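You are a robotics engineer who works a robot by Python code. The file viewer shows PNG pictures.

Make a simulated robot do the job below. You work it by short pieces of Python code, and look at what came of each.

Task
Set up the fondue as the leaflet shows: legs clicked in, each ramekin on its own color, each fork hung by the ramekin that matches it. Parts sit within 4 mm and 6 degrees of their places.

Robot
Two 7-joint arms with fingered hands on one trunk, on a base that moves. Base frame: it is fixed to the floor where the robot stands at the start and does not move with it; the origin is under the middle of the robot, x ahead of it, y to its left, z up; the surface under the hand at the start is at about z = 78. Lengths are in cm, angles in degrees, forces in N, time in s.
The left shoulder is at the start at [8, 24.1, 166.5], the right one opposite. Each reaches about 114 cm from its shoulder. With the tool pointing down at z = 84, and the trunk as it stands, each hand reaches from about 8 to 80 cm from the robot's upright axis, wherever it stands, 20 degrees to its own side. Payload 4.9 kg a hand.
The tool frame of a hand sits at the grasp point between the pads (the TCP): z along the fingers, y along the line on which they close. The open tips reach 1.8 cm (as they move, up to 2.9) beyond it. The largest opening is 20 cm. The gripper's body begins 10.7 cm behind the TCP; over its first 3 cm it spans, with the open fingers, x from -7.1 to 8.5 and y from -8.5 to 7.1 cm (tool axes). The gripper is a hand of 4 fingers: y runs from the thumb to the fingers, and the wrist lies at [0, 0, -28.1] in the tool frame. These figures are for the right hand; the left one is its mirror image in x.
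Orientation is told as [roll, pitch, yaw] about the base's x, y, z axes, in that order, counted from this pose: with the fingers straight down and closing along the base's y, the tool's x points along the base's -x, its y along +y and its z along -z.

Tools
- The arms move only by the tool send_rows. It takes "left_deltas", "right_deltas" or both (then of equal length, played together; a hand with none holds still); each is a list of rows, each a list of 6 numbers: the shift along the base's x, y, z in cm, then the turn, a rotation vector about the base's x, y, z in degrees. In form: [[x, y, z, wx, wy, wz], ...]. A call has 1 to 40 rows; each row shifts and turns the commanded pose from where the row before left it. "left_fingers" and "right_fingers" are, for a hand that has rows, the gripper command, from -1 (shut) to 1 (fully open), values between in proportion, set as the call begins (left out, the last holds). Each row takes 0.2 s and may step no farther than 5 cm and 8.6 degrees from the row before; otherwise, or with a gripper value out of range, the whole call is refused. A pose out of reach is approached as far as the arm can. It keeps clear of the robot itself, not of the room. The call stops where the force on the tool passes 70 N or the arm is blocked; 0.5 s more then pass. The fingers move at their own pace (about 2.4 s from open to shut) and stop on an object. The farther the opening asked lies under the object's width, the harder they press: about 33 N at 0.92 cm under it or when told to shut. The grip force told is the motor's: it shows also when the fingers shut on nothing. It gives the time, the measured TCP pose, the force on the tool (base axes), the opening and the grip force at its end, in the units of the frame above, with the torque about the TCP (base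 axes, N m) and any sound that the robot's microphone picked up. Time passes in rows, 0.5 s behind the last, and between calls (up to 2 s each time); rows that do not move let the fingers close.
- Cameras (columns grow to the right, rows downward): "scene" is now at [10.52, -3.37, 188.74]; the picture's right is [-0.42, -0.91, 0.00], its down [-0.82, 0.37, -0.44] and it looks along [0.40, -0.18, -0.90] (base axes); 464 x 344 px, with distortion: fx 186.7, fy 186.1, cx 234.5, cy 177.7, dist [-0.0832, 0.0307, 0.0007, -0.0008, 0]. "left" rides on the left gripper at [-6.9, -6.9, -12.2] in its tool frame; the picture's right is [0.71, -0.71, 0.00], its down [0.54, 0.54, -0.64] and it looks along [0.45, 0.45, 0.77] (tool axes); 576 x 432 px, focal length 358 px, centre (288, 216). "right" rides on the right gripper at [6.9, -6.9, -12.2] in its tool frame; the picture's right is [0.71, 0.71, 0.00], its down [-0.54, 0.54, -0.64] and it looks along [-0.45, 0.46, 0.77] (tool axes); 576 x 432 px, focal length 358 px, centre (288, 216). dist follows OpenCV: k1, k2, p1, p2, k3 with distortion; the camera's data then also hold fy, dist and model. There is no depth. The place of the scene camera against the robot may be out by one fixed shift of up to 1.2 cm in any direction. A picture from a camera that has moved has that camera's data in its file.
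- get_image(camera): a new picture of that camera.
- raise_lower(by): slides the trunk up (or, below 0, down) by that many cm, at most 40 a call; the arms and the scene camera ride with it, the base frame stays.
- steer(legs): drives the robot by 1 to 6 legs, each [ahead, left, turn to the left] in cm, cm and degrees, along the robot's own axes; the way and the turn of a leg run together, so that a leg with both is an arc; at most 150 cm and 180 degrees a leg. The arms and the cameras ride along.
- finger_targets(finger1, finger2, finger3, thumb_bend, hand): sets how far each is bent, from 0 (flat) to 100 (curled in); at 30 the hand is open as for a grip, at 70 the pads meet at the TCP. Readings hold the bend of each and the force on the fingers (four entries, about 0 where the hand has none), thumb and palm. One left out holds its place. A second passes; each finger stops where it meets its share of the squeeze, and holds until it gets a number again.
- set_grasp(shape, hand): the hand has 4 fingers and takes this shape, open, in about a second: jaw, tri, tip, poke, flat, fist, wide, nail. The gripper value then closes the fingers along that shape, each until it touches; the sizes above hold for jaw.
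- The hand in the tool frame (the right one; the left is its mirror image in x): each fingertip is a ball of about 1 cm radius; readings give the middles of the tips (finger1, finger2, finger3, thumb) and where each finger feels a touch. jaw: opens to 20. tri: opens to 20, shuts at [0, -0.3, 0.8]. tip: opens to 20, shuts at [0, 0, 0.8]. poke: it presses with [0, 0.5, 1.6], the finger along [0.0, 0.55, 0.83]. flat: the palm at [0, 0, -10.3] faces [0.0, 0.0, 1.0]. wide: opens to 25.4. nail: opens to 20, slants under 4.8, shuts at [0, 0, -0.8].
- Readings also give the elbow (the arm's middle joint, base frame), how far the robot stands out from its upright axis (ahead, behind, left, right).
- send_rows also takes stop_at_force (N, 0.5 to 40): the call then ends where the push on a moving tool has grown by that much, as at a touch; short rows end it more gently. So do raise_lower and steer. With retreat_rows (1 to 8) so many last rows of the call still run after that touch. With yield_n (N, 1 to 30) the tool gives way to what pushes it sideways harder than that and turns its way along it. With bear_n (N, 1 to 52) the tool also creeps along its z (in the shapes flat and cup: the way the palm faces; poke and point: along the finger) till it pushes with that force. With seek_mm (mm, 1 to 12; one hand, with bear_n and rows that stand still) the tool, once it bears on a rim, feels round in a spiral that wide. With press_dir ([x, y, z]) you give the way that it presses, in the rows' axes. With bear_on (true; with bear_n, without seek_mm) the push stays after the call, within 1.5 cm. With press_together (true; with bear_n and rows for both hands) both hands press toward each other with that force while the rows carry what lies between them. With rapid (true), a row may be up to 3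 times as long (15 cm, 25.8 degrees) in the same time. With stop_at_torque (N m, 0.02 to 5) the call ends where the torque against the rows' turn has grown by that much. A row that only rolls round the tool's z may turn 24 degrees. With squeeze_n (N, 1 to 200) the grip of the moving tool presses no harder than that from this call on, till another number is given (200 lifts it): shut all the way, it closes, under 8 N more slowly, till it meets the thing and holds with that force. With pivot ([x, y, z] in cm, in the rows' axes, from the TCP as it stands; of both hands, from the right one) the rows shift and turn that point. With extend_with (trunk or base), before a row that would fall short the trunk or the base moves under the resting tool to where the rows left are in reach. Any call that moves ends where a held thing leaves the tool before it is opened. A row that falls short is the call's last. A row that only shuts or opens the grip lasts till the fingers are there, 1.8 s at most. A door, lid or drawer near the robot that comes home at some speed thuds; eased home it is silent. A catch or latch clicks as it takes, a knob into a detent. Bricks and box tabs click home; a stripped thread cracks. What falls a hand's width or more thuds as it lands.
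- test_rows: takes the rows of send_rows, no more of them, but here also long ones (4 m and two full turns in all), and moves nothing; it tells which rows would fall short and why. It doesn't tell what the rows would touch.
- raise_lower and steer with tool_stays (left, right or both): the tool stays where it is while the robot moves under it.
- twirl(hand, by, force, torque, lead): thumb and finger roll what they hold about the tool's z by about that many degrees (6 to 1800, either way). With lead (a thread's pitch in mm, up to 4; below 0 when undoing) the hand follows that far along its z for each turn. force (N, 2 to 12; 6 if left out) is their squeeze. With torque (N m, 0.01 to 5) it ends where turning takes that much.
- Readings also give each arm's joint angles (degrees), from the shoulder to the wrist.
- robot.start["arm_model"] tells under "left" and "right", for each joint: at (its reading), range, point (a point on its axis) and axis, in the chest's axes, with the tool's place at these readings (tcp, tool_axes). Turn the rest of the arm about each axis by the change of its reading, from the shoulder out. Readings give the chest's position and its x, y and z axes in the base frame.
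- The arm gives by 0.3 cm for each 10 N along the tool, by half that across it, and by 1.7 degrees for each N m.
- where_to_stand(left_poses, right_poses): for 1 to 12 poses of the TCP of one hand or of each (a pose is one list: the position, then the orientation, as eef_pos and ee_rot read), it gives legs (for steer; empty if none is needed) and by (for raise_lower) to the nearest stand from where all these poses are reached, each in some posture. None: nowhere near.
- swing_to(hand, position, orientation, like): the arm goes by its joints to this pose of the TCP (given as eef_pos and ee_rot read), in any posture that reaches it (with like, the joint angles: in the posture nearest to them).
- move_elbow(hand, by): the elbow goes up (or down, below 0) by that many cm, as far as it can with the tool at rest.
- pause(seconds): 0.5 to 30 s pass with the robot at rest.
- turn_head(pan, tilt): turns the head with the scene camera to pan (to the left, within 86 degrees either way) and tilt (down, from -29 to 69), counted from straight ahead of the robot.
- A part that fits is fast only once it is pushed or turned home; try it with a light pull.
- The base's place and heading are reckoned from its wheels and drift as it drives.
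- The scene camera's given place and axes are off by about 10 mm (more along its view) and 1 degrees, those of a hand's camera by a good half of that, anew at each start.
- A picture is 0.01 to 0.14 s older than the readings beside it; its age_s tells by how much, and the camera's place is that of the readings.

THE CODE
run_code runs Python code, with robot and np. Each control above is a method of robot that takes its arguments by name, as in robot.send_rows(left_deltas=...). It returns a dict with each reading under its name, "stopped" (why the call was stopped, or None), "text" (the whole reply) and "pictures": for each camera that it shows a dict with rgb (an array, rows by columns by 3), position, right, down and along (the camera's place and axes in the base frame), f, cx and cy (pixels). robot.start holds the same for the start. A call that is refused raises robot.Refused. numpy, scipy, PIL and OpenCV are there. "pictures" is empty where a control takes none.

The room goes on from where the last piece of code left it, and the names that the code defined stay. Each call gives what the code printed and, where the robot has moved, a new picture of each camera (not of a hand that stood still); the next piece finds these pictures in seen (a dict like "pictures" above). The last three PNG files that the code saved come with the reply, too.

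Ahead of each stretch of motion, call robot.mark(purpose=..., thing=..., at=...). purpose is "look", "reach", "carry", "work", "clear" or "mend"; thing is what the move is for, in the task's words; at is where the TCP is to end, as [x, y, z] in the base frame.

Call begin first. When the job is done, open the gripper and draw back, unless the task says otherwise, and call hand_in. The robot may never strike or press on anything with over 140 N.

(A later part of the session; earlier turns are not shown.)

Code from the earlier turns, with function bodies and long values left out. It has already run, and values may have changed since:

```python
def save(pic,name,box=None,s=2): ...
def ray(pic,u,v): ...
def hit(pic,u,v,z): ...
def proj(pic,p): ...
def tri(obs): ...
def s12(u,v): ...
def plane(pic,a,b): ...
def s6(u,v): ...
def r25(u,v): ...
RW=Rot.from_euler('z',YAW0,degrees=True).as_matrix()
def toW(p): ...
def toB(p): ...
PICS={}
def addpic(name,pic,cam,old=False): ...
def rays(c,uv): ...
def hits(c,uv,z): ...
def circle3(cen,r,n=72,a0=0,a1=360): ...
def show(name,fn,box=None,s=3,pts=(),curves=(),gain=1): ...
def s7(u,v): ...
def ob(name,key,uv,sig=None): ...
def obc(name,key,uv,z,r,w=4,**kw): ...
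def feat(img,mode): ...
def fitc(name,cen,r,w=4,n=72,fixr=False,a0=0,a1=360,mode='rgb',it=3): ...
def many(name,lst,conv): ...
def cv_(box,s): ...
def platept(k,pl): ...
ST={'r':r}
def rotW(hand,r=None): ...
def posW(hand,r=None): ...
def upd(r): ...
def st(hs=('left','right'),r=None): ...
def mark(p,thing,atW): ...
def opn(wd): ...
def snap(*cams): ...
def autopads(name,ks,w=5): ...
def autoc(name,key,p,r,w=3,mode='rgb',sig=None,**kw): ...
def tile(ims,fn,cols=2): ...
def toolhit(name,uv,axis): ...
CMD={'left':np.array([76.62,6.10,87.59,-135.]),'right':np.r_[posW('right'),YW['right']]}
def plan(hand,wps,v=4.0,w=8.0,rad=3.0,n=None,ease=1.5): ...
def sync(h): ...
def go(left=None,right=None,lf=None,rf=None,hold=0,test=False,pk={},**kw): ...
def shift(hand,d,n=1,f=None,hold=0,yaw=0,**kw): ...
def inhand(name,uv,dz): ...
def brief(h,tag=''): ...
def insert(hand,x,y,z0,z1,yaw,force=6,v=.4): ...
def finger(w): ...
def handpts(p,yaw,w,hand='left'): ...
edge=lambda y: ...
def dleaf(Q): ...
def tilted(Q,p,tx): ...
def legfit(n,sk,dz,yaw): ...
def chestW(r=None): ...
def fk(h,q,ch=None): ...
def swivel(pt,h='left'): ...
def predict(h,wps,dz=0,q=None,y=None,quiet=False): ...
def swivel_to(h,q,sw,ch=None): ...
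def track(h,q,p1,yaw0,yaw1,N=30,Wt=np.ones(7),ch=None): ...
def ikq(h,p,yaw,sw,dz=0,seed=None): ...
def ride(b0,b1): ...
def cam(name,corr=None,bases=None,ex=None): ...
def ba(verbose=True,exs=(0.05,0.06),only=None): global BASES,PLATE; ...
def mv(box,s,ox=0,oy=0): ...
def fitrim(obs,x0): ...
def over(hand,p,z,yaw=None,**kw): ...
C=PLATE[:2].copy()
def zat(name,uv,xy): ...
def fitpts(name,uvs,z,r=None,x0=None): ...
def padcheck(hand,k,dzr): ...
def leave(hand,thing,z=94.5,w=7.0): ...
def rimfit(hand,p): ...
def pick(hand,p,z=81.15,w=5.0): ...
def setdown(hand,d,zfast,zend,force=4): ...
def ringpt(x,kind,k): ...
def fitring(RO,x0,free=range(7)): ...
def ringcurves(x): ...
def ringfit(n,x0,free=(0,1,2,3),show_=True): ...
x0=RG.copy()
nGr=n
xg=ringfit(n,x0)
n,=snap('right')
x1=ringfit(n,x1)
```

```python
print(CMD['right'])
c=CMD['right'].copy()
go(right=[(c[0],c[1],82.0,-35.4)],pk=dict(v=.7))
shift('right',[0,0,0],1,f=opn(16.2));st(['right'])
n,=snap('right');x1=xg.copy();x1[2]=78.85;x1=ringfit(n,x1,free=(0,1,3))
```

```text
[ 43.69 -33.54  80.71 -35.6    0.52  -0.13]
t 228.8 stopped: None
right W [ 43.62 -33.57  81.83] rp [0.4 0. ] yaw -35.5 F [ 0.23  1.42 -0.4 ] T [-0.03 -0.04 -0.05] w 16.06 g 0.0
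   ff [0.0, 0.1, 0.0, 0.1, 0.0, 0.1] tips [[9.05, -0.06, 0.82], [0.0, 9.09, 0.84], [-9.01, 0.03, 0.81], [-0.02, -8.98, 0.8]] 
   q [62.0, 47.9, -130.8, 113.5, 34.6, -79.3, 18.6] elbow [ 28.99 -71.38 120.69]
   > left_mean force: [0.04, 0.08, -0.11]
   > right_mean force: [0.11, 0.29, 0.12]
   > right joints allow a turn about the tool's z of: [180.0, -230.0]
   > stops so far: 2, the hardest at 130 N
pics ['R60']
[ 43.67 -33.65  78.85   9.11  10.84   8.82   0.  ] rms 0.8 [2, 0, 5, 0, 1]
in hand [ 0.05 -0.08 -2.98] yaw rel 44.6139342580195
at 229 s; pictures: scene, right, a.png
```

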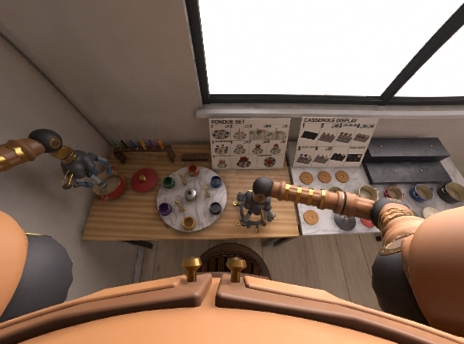

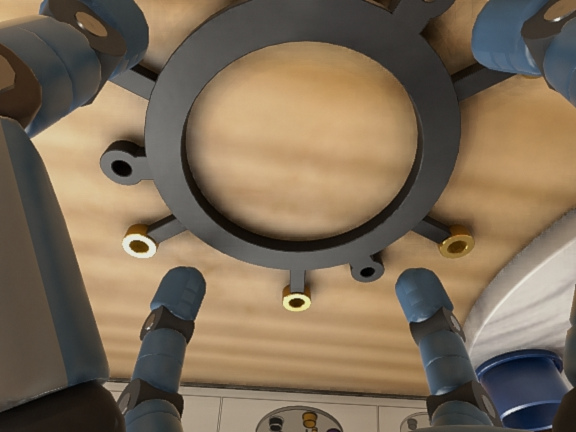

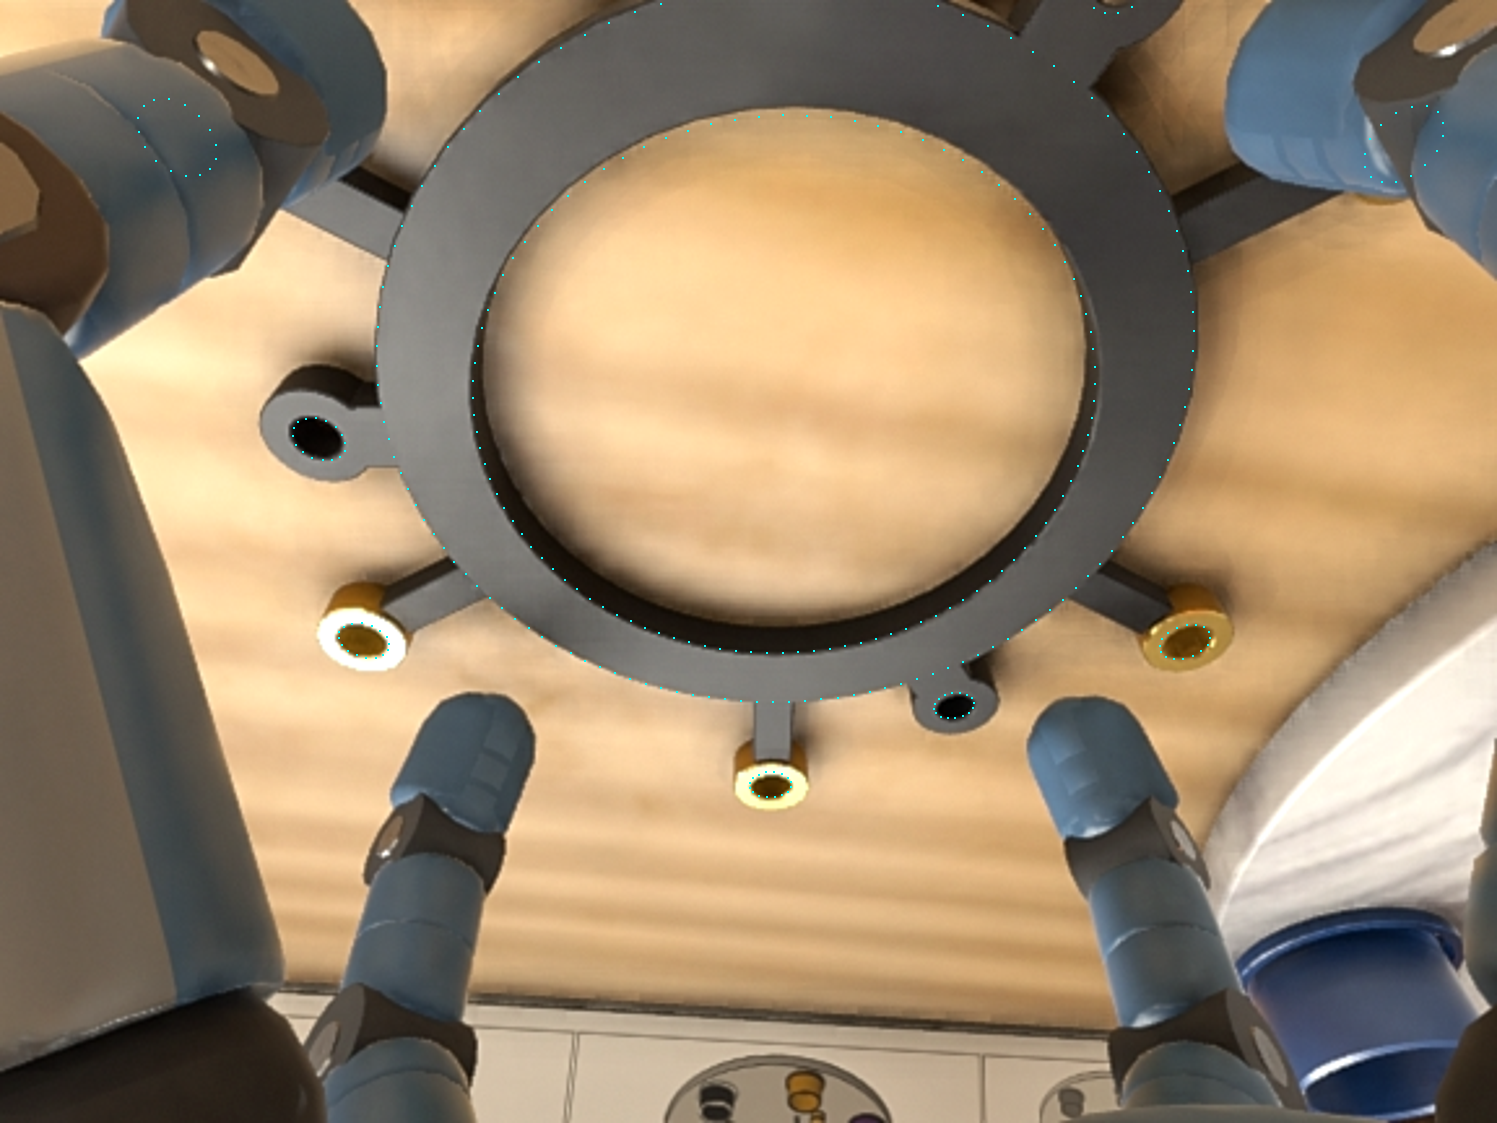

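```python
c=CMD['right'];c[4:6]=[.3,-.2];Yr=-35.75
mark('mend','ring',(43.67,-33.65,79.85))
r=insert('right',c[0]+.05,c[1]-.08,80.8,79.2,Yr,force=4,v=.35)
shift('right',[0,0,-.17],1,hold=1);st(['right'])
shift('right',[0,0,0],1,f=opn(13.6),hold=6,squeeze_n=6);st(['right'])
n,=snap('right');nGr=n;xg=ringfit(n,x1)
```

```text
insert t 230.9 [ 43.59 -33.71  79.88] F [ 0.21 -0.06  0.  ] w 16.08 elbowY -70.9 stopped in row 8 (right hand): the force on the tool changed by as muc []
t 231.4 stopped: None
right W [ 43.55 -33.69  79.83] rp [0. 0.] yaw -35.6 F [ 0.5  -0.19  4.3 ] T [0.09 0.16 0.  ] w 16.06 g 0.1
   ff [3.0, 0.1, 1.1, 0.0, 0.0, 0.0] tips [[9.07, 0.02, 0.8], [0.0, 9.09, 0.84], [-9.08, 0.01, 0.78], [-0.02, -8.98, 0.8]] 
   q [61.5, 47.0, -131.5, 110.8, 33.9, -77.8, 18.2] elbow [ 29.2  -71.01 120.13]
   > right_touch: [[9.49, -0.07, 1.9], -, [-9.49, 0.08, 1.84], -]
   > right joints allow a turn about the tool's z of: [180.0, -220.0]
   > stops so far: 2, the hardest at 130 N
t 233.4 stopped: None
right W [ 43.6  -33.66  79.88] rp [0.1 0. ] yaw -35.5 F [1.9  0.28 5.6 ] T [0.08 0.   0.01] w 14.5 g 5.7
   ff [5.7, 5.8, 6.1, 0.1, 4.1, 0.0] tips [[8.07, -0.1, 0.76], [0.03, 8.17, 0.78], [-8.23, 0.01, 0.77], [-0.06, -8.19, 0.91]] 
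   q [61.6, 47.0, -131.5, 110.9, 33.8, -77.7, 18.2] elbow [ 29.42 -71.15 120.09]
   > left_mean force: [-0.01, -0.02, -0.12]
   > right_mean force: [0.94, -0.5, 4.69]
   > right_touch: [[7.83, 0.06, 1.45], [0.06, 7.6, 1.12], [-7.8, -0.1, 1.26], [-0.06, -7.46, 0.88]]
   > right joints allow a turn about the tool's z of: [180.0, -220.0]
   > stops so far: 2, the hardest at 130 N
pics ['R61']
[ 43.51 -33.67  78.87   9.05  10.84   8.82   0.  ] rms 0.18 [2, 0, 5, 0, 1]
in hand [-0.08 -0.01 -1.01] yaw rel 44.547612952469436
at 233 s; pictures: scene, right, a.png
```

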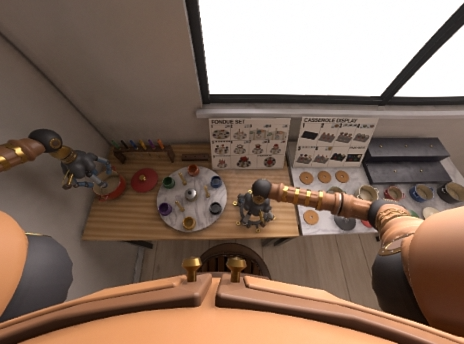

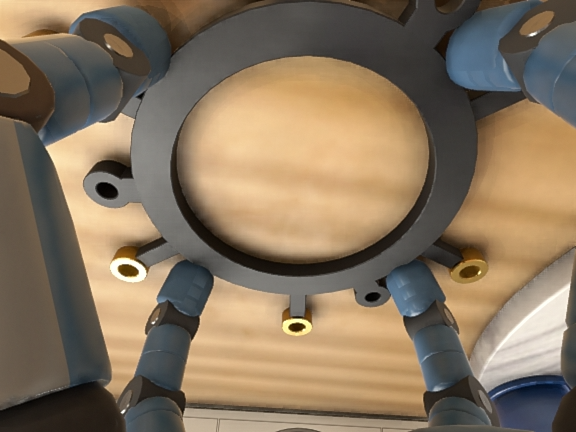

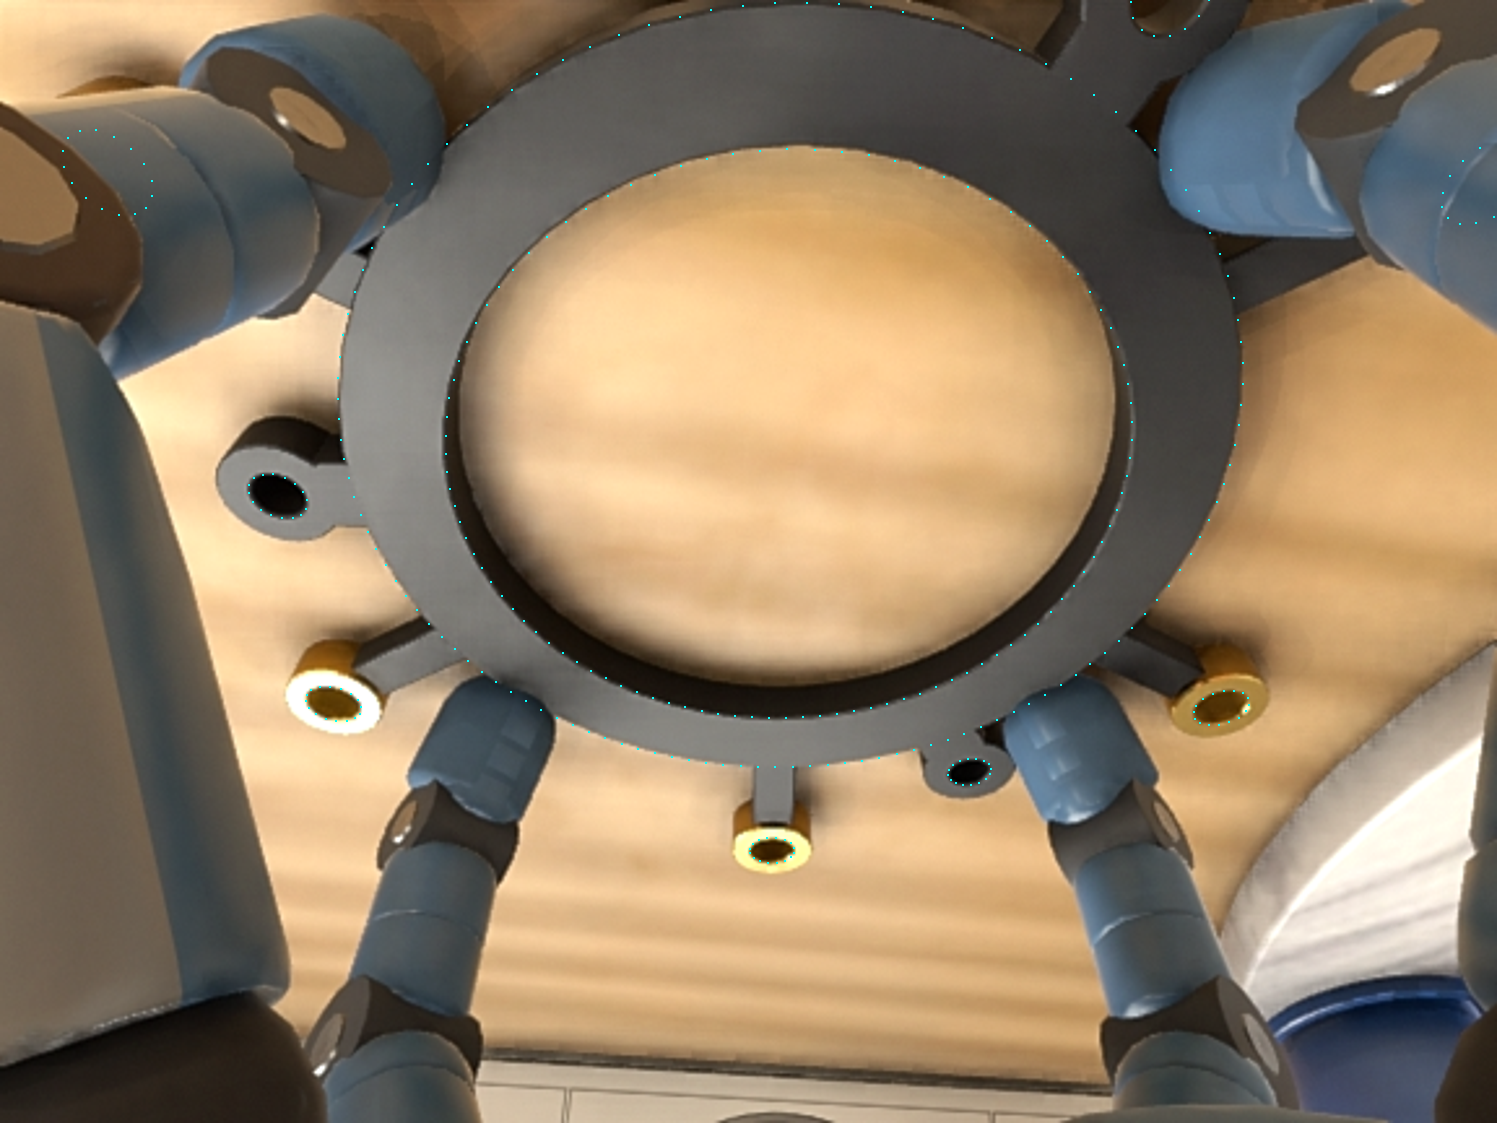

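```python
shift('right',[0,0,.7],6,hold=3);st(['right'])
n,=snap('right');x1=xg.copy();x1=ringfit(n,x1)
```

```text
t 235.5 stopped: None
right W [ 43.46 -33.72  80.42] rp [-0.1 -0.1] yaw -35.6 F [0.9  0.53 3.3 ] T [-0.01  0.01 -0.04] w 12.93 g 0.5
   ff [0.8, 1.3, 1.0, 0.1, 0.6, 0.0] tips [[7.35, -0.05, 0.83], [-0.05, 7.44, 0.77], [-7.55, 0.05, 0.83], [-0.03, -7.52, 0.78]] 
   q [61.6, 47.3, -131.2, 111.7, 34.0, -78.5, 18.5] elbow [ 29.09 -71.06 120.16]
   > left_mean force: [0.01, -0.21, 0.34]
   > right_mean force: [1.46, -0.25, 2.58]
   > right_touch: [[7.29, -0.03, 1.49], [0.36, 7.47, 1.74], [-7.38, 0.09, 1.48], [0.01, -7.41, 1.52]]
   > right joints allow a turn about the tool's z of: [180.0, -220.0]
   > stops so far: 2, the hardest at 130 N
pics ['R62']
[ 43.58 -33.74  78.89   9.    10.84   8.82   0.  ] rms 0.19 [2, 0, 5, 0, 1]
in hand [ 0.12 -0.03 -1.53] yaw rel 44.60174534908349
at 236 s; pictures: scene, right, a.png
```

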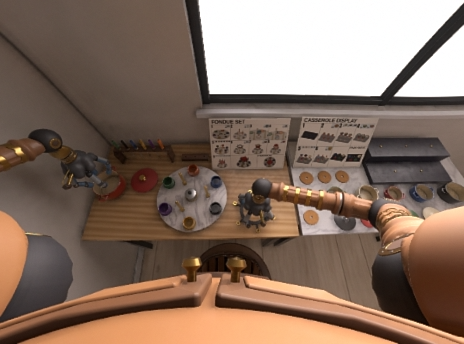

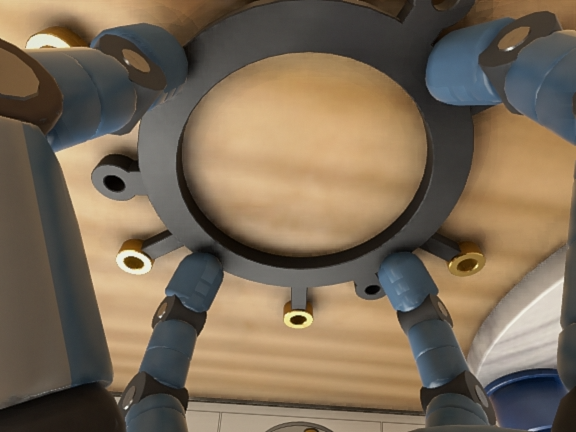

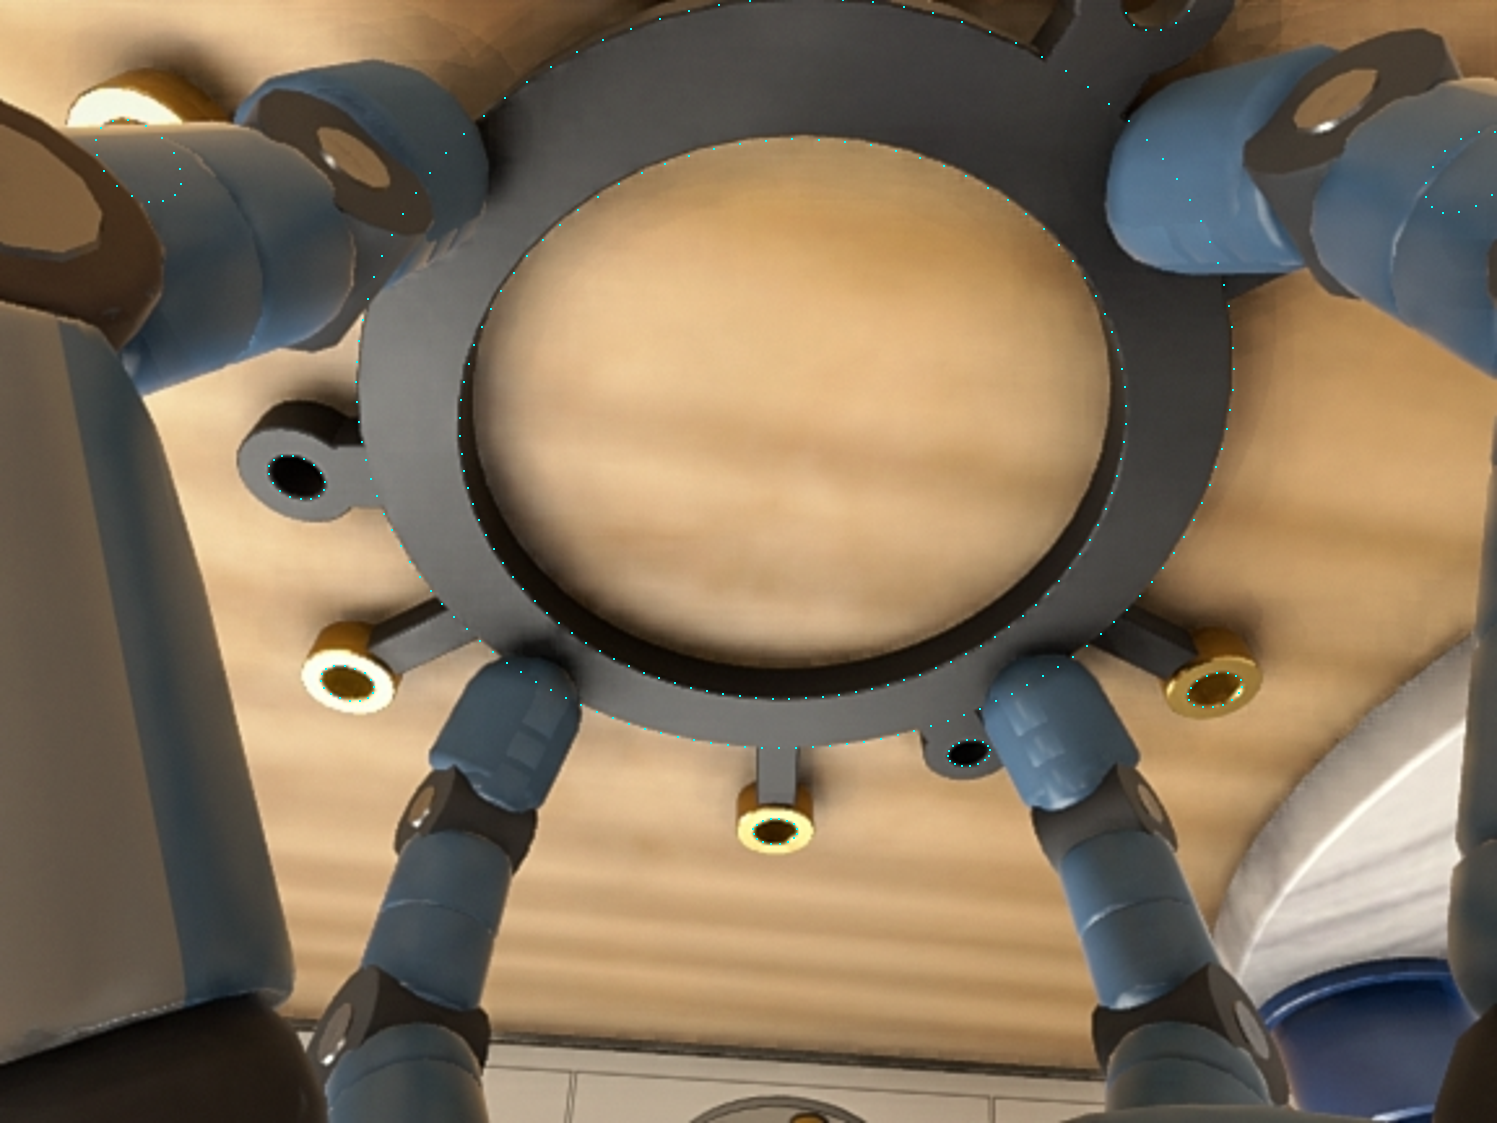

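```python
c=CMD['right'].copy()
mark('mend','ring',(c[0],c[1],87))
go(right=[(c[0],c[1],87,c[3])],pk=dict(v=2))
r=upd(robot.set_grasp(shape='nail',hand='right'));st(['right']);print(r['right_bend'])
shift('right',[0,0,0],1,f=opn(3.2),hold=2,squeeze_n=200);st(['right']);print(ST['r']['right_bend'])
n,=snap('right');show(n,'a.png',None,2.6,gain=1.1)
```

```text
t 237.4 stopped: None
right W [ 43.58 -33.79  81.74] rp [-0.1 -0.2] yaw -35.6 F [ 0.54  0.87 -0.2 ] T [-0.    0.03  0.02] w 19.39 g 0.0
   ff [0.0, 0.0, 0.0, 0.0, 0.0, 0.0] tips [[14.47, -0.06, -1.31], [0.02, 10.8, 0.79], [-14.37, 0.03, -1.11], [-0.07, -10.9, 0.8]] 
   q [61.7, 48.0, -130.7, 113.4, 34.6, -79.7, 18.8] elbow [ 29.8  -71.35 120.56]
   > stops so far: 2, the hardest at 130 N
[0.0, 31.0, 0.0, 31.0]
t 241.0 stopped: None
right W [ 43.58 -33.79  81.74] rp [-0.1 -0.2] yaw -35.6 F [ 0.71 -0.12  0.9 ] T [ 0.02 -0.03  0.01] w 3.23 g 0.1
   ff [0.0, 0.0, 0.1, 0.1, 0.0, 0.0] tips [[14.06, -0.01, -0.76], [-0.02, 2.58, -0.81], [-14.58, 0.05, -1.29], [-0.03, -2.61, -0.74]] 
   q [61.7, 48.0, -130.7, 113.4, 34.5, -79.7, 18.8] elbow [ 29.8  -71.35 120.56]
   > left_mean force: [0.0, 0.07, -0.02]
   > right_mean force: [0.05, 0.08, -0.03]
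   > right joints allow a turn about the tool's z of: [180.0, -230.0]
   > stops so far: 2, the hardest at 130 N
[0.0, 70.0, 0.0, 59.0]
pics ['R63']
at 241 s; pictures: scene, right, a.png
```

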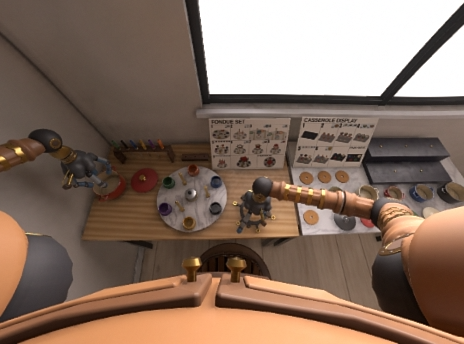

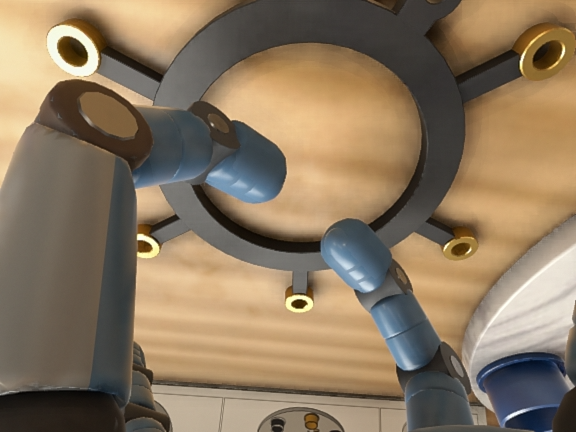

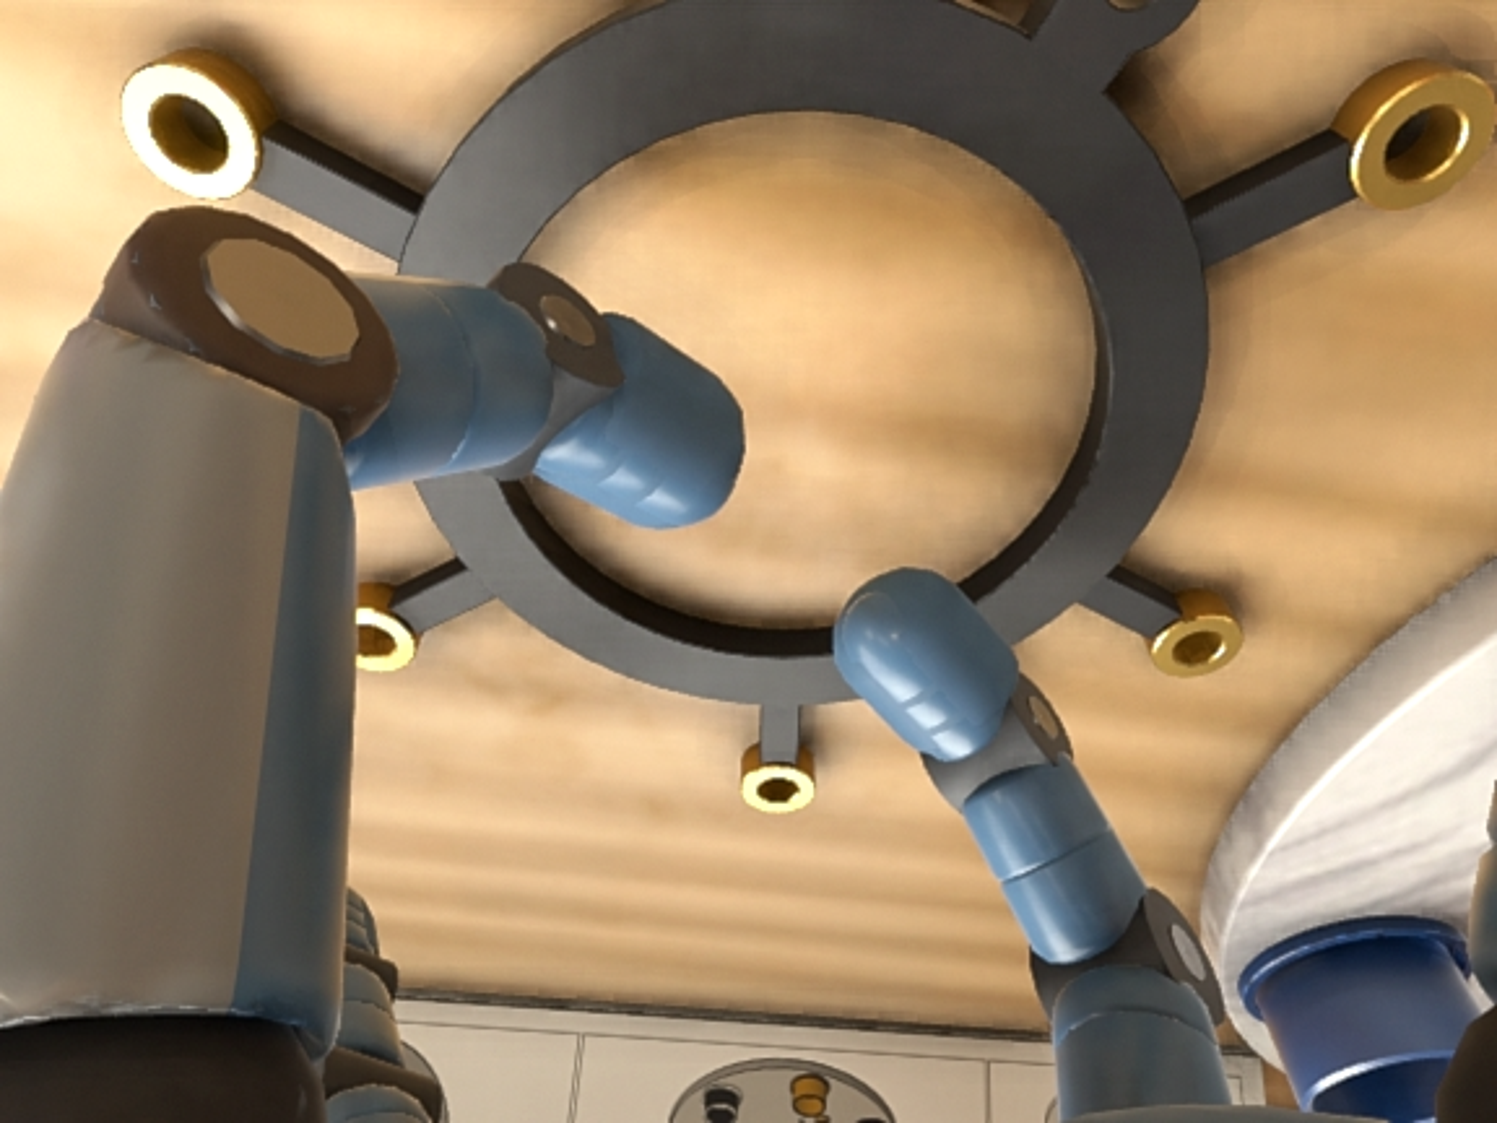

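```python
import inspect
ns=snap('right','left','scene')
show(ns[0],'a.png',None,2,curves=ringcurves(x1));show(ns[1],'b.png',None,1.8);show(ns[2],'c.png',None,2.6)
print(x1, posW('right'), ringpt(x1,'e',0))
```

```text
pics ['R64', 'L64', 'S64']
[ 43.58 -33.74  78.89   9.    10.84   8.82   0.  ] [ 43.58 -33.79  81.74] [ 54.29 -32.05  78.89]
at 241 s; pictures: a.png, b.png, c.png
```

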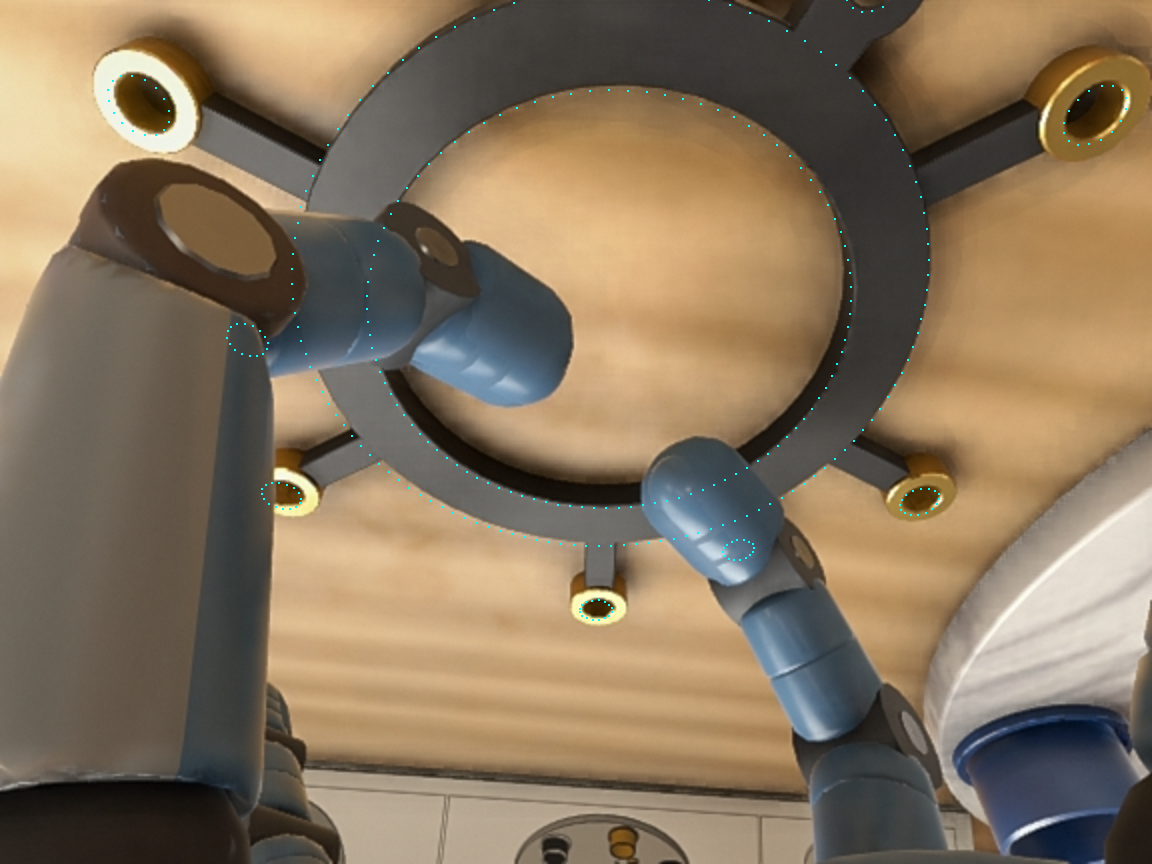

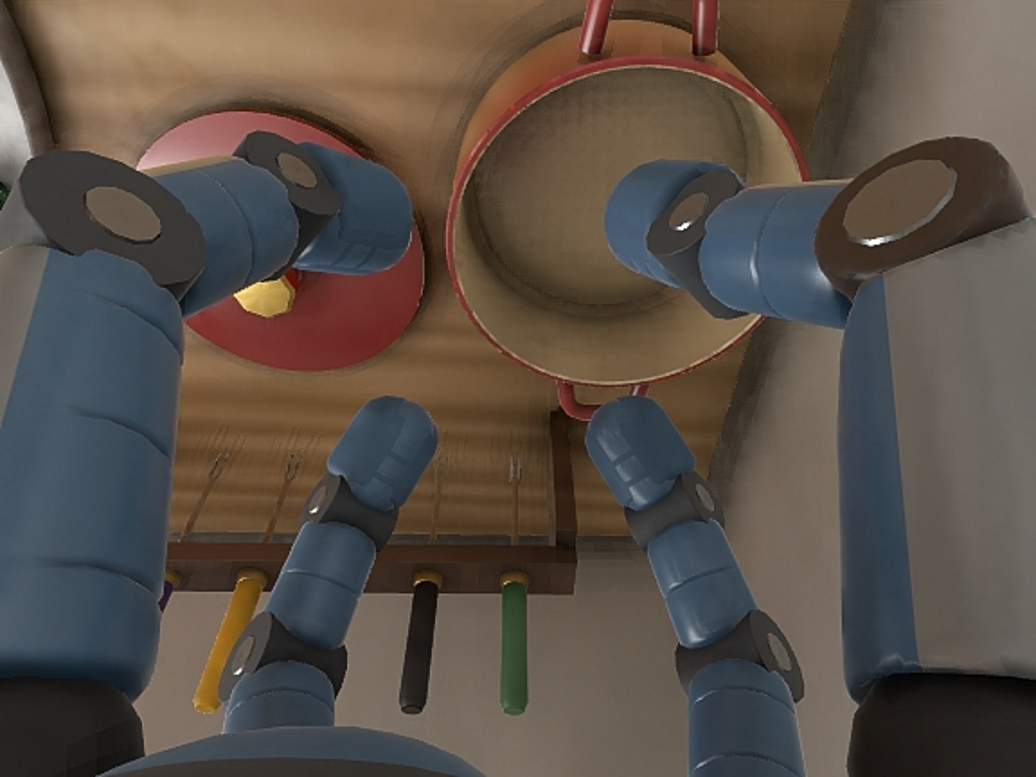

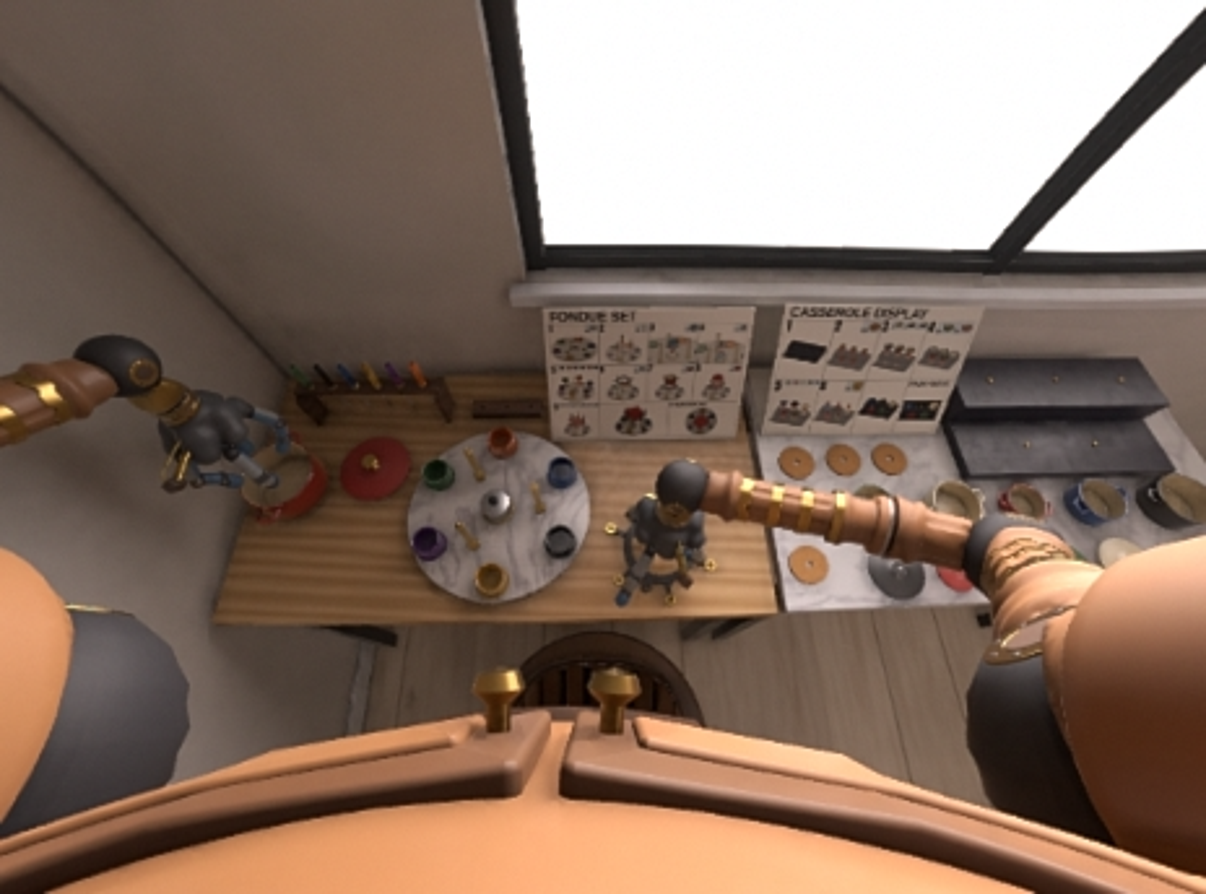

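```python
a=np.radians(219);g=np.array([x1[0]+6.65*np.cos(a),x1[1]+6.65*np.sin(a)])
mark('reach','ring',[g[0],g[1],78.4])
r=go(right=[(g[0],g[1],81.0,-51),(g[0],g[1],79.0,-51)],pk=dict(v=2.5,rad=1.2));print(r['stopped']);brief('right','over band');print(g)
n=snap('right')[0];show(n,'a.png',None,2.2,curves=ringcurves(x1))
print(r['right_fingertips'])
```

```text
None
over band t 242.4 [ 38.33 -37.78  78.83] F [-0.06 -0.36  0.  ] w 3.24 elbowY -74.2  []
[ 38.41 -37.93]
pics ['R65']
[[14.06, -0.01, -0.76], [-0.02, 2.58, -0.81], [-14.58, 0.05, -1.29], [-0.03, -2.61, -0.74]]
at 242 s; pictures: scene, right, a.png
```

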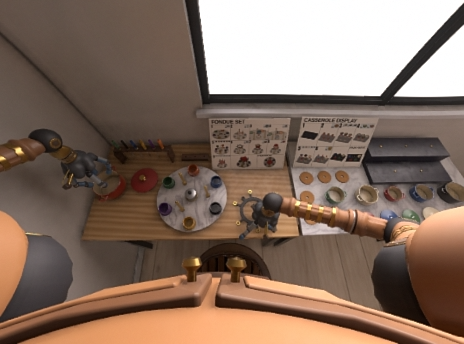

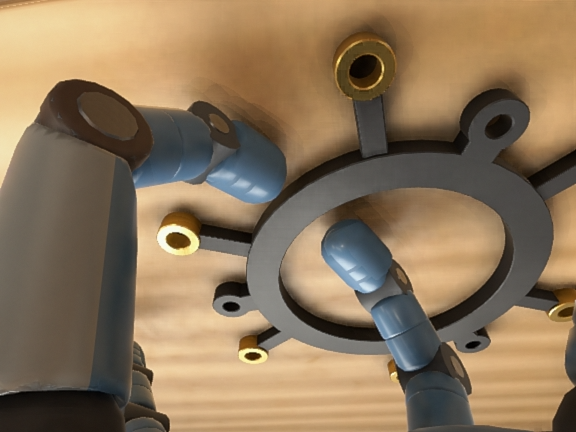

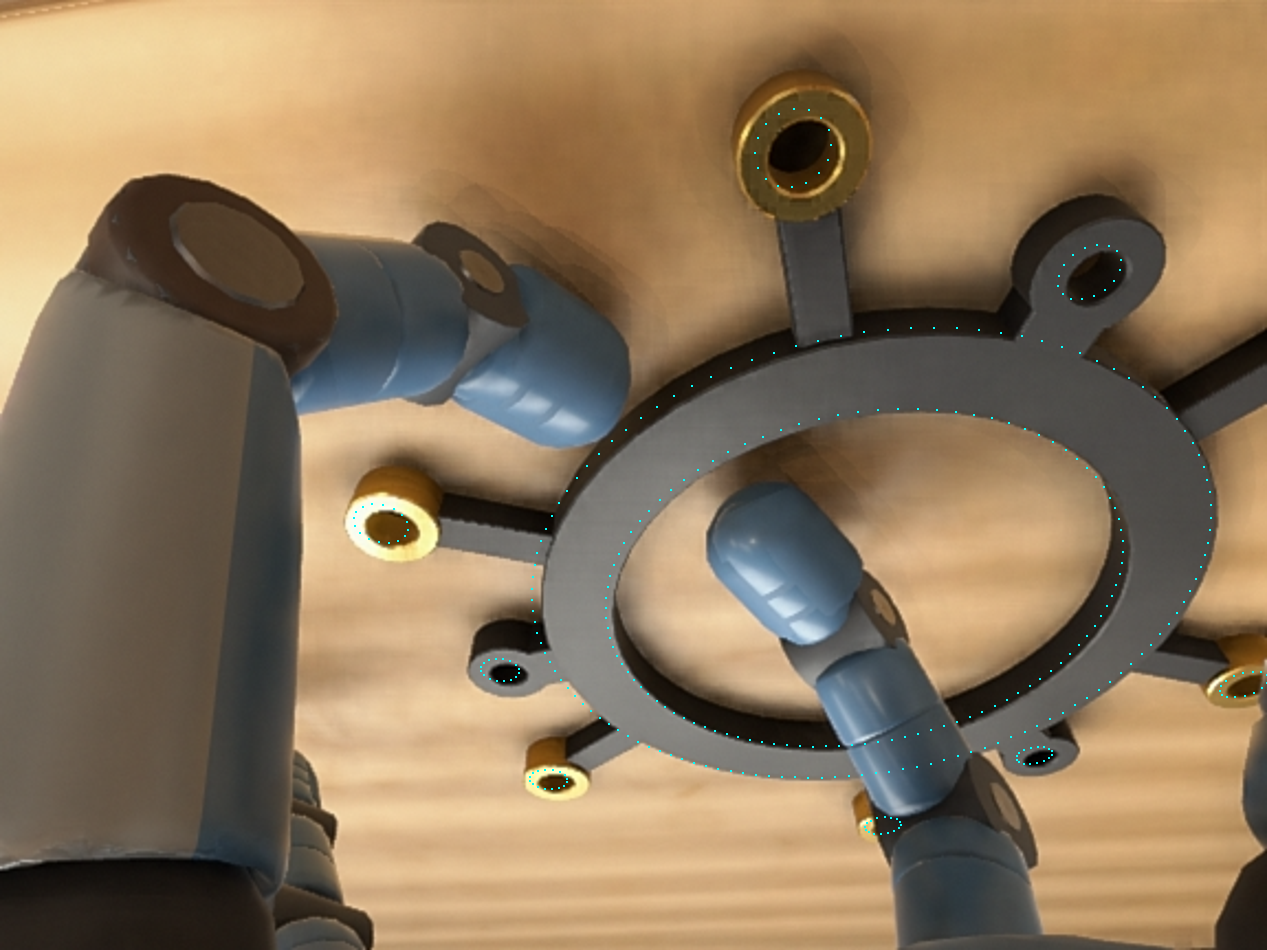

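```python
def fs(h,tag=''):
    r=ST['r'];print(tag,'pos',posW(h),'F',RW.T@np.array(r.get(h+'_mean force',r[h+'_contact_force'])),'T',RW.T@np.array(r[h+'_torque']),'w',r[h+'_gripper_width'],'gf',r[h+'_grip_force'],'ff',r[h+'_finger forces'],'tips',r[h+'_fingertips'],r['stopped'],r.get('sound'))
r=shift('right',[0,0,0],4,bear_n=3);fs('right','down')
r=shift('right',[0,0,0],5,f=-1,bear_n=3,squeeze_n=5);fs('right','shut')
print(r['text'])
n=snap('right')[0];show(n,'a.png',None,2.2,curves=ringcurves(x1))
```

```text
down pos [ 38.36 -37.79  78.47] F [-0.08 -0.26 -0.05] T [-0.01 -0.02  0.03] w 3.24 gf 0.1 ff [0.1, 0.0, 0.0, 0.1, 0.1, 0.1] tips [[14.06, -0.01, -0.76], [-0.02, 2.58, -0.81], [-14.58, 0.05, -1.29], [-0.03, -2.61, -0.74]] None None
shut pos [ 38.42 -37.71  78.69] F [ 0.15 -0.26  5.49] T [-0.01  0.04 -0.04] w 1.13 gf 5.0 ff [3.3, 3.6, 3.3, 0.1, 3.7, 0.1] tips [[13.25, 0.06, -0.14], [-0.01, 1.57, -0.82], [-12.81, 0.01, 0.01], [-0.01, -1.56, -0.78]] None None
t: 246.4
left_eef_pos: [89.37, -3.16, 97.99]
left_ee_rot: [0.2, -0.1, -179.2]
left_contact_force: [0.0, -0.5, 0.7]
left_mean force: [0.09, 0.03, -0.12]
left_torque: [-0.02, 0.01, 0.0]
left_gripper_width: 6.84
left_grip_force: 0.1
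left_shape: jaw
left_bend: [56.0, 56.0, 56.0, 56.0]
left_finger forces: [0.1, 0.1, 0.0, 0.1, 0.0, 0.0]
left_fingertips: [[-4.52, -0.02, 0.84], [0.01, 4.53, 0.75], [4.51, -0.06, 0.77], [0.03, -4.52, 0.83]]
left_joint angles: [89.9, 81.9, -117.1, 100.0, 76.1, -64.9, -26.9]
left_elbow: [68.15, 28.18, 144.39]
right_eef_pos: [21.8, -46.35, 78.69]
right_ee_rot: [0.2, -0.4, -97.9]
right_contact_force: [-0.2, 0.1, 6.4]
right_mean force: [-0.09, -0.29, 5.49]
right_torque: [0.02, 0.03, -0.04]
right_gripper_width: 1.13
right_grip_force: 5.0
right_shape: nail
right_bend: [14.0, 73.0, 17.0, 62.0]
right_finger forces: [3.3, 3.6, 3.3, 0.1, 3.7, 0.1]
right_fingertips: [[13.25, 0.06, -0.14], [-0.01, 1.57, -0.82], [-12.81, 0.01, 0.01], [-0.01, -1.56, -0.78]]
right_touch: [[13.29, 0.01, 0.65], [0.23, 0.95, -0.12], [-12.81, 0.08, 0.78], [-0.17, -0.82, -0.17]]
right_joint angles: [73.4, 47.7, -141.1, 115.0, 28.1, -76.2, 31.7]
right_elbow: [-15.46, -60.13, 120.01]
right joints allow a turn about the tool's z of: [90.0, -230.0]
trunk travel left (down, up): [-54.4, 29.6]
robot x, y, heading: [10.79, -9.69, -47.3]
stands out: [56.6, 30.0, 75.6, 60.9]
chest position: [10.71, -9.92, 152.52]
chest axes: [[0.6813, -0.732, -0.0022], [0.732, 0.6813, -0.0015], [0.0026, -0.0006, 1.0]]
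head pan, tilt: [0.0, 63.5]
stops so far: 2, the hardest at 130 N
pics ['R66']
at 246 s; pictures: scene, right, a.png
```

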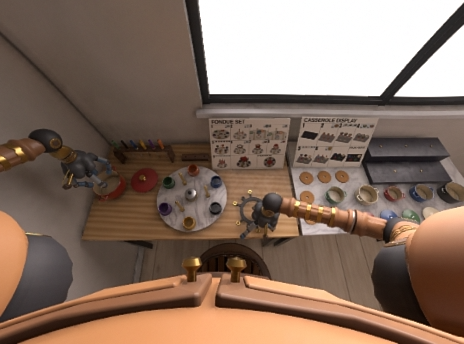

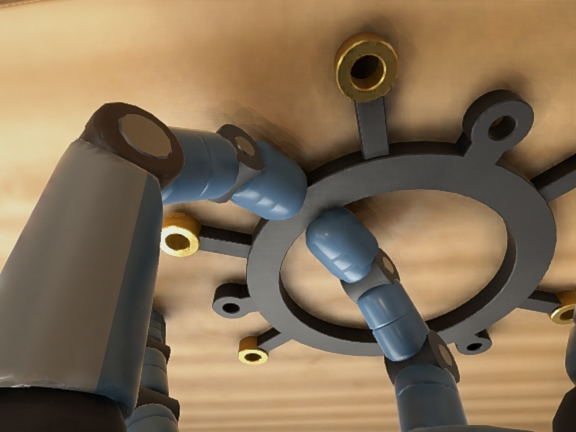

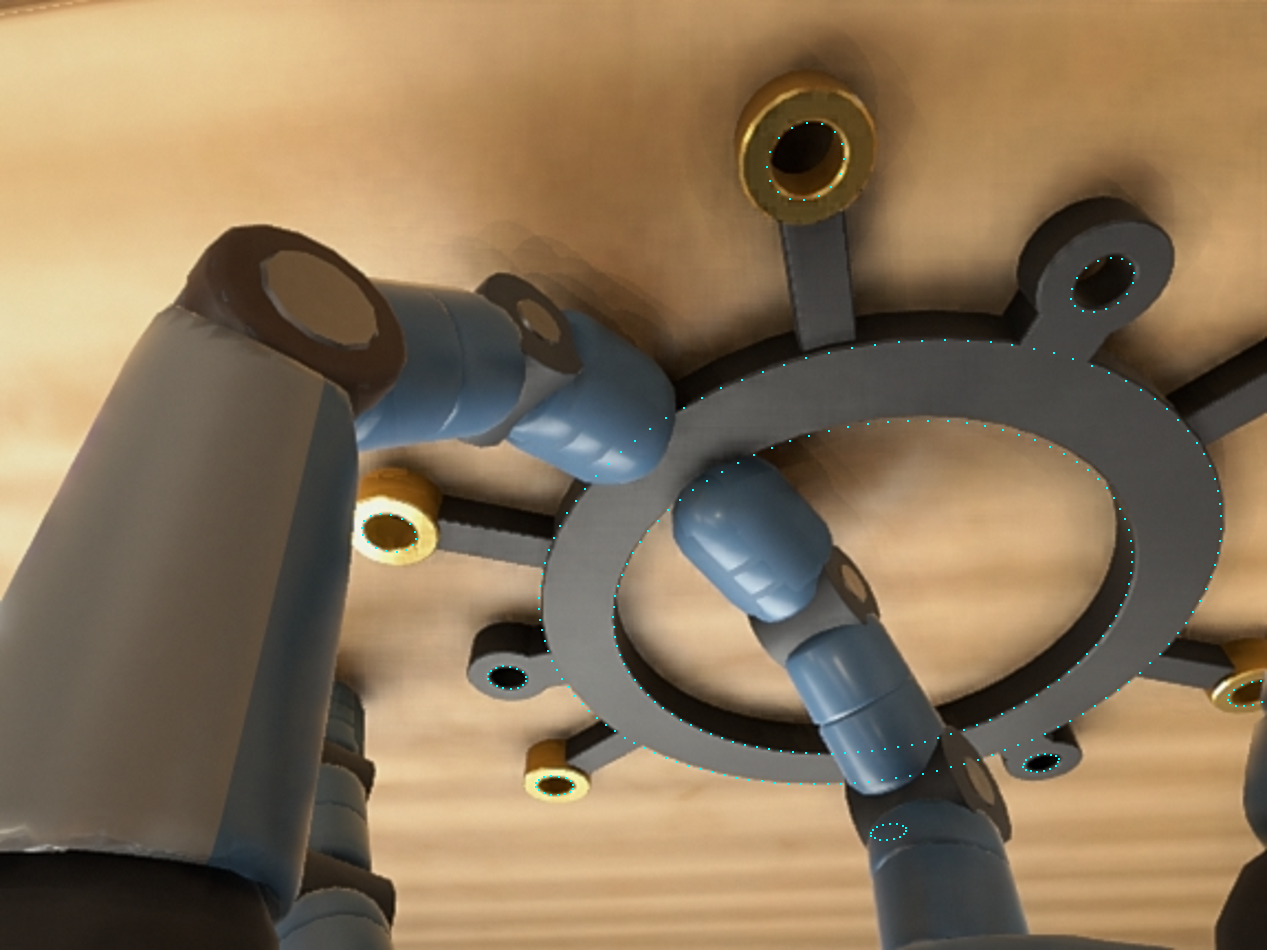

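```python
mark('reach','ring',[g[0],g[1],78.25])
r=shift('right',[0,0,0],2,f=opn(2.6));fs('right','open');print(r['right_bend'])
r=shift('right',[0,0,0],6,bear_n=4);fs('right','down');print(r['right_bend'],r.get('right_touch'))
```

```text
open pos [ 38.39 -37.78  78.77] F [0.1  0.18 1.5 ] T [-0.02  0.03 -0.01] w 2.63 gf 0.0 ff [0.0, 0.0, 0.1, 0.0, 0.0, 0.1] tips [[14.51, 0.03, -1.18], [0.02, 2.29, -0.78], [-14.48, -0.01, -1.35], [-0.03, -2.31, -0.79]] None None
[0.0, 71.0, 0.0, 60.0]
down pos [ 38.53 -37.9   78.19] F [ 0.12  0.2  -0.02] T [ 0.04  0.01 -0.01] w 2.66 gf 0.0 ff [0.1, 1.1, 0.1, 0.1, 0.0, 0.0] tips [[14.46, 0.0, -1.15], [0.02, 2.29, -0.78], [-14.57, -0.04, -1.33], [-0.03, -2.31, -0.79]] None None
[0.0, 71.0, 0.0, 60.0] [None, [-0.01, 2.34, 0.11], None, None]
at 251 s; pictures: scene, right
```

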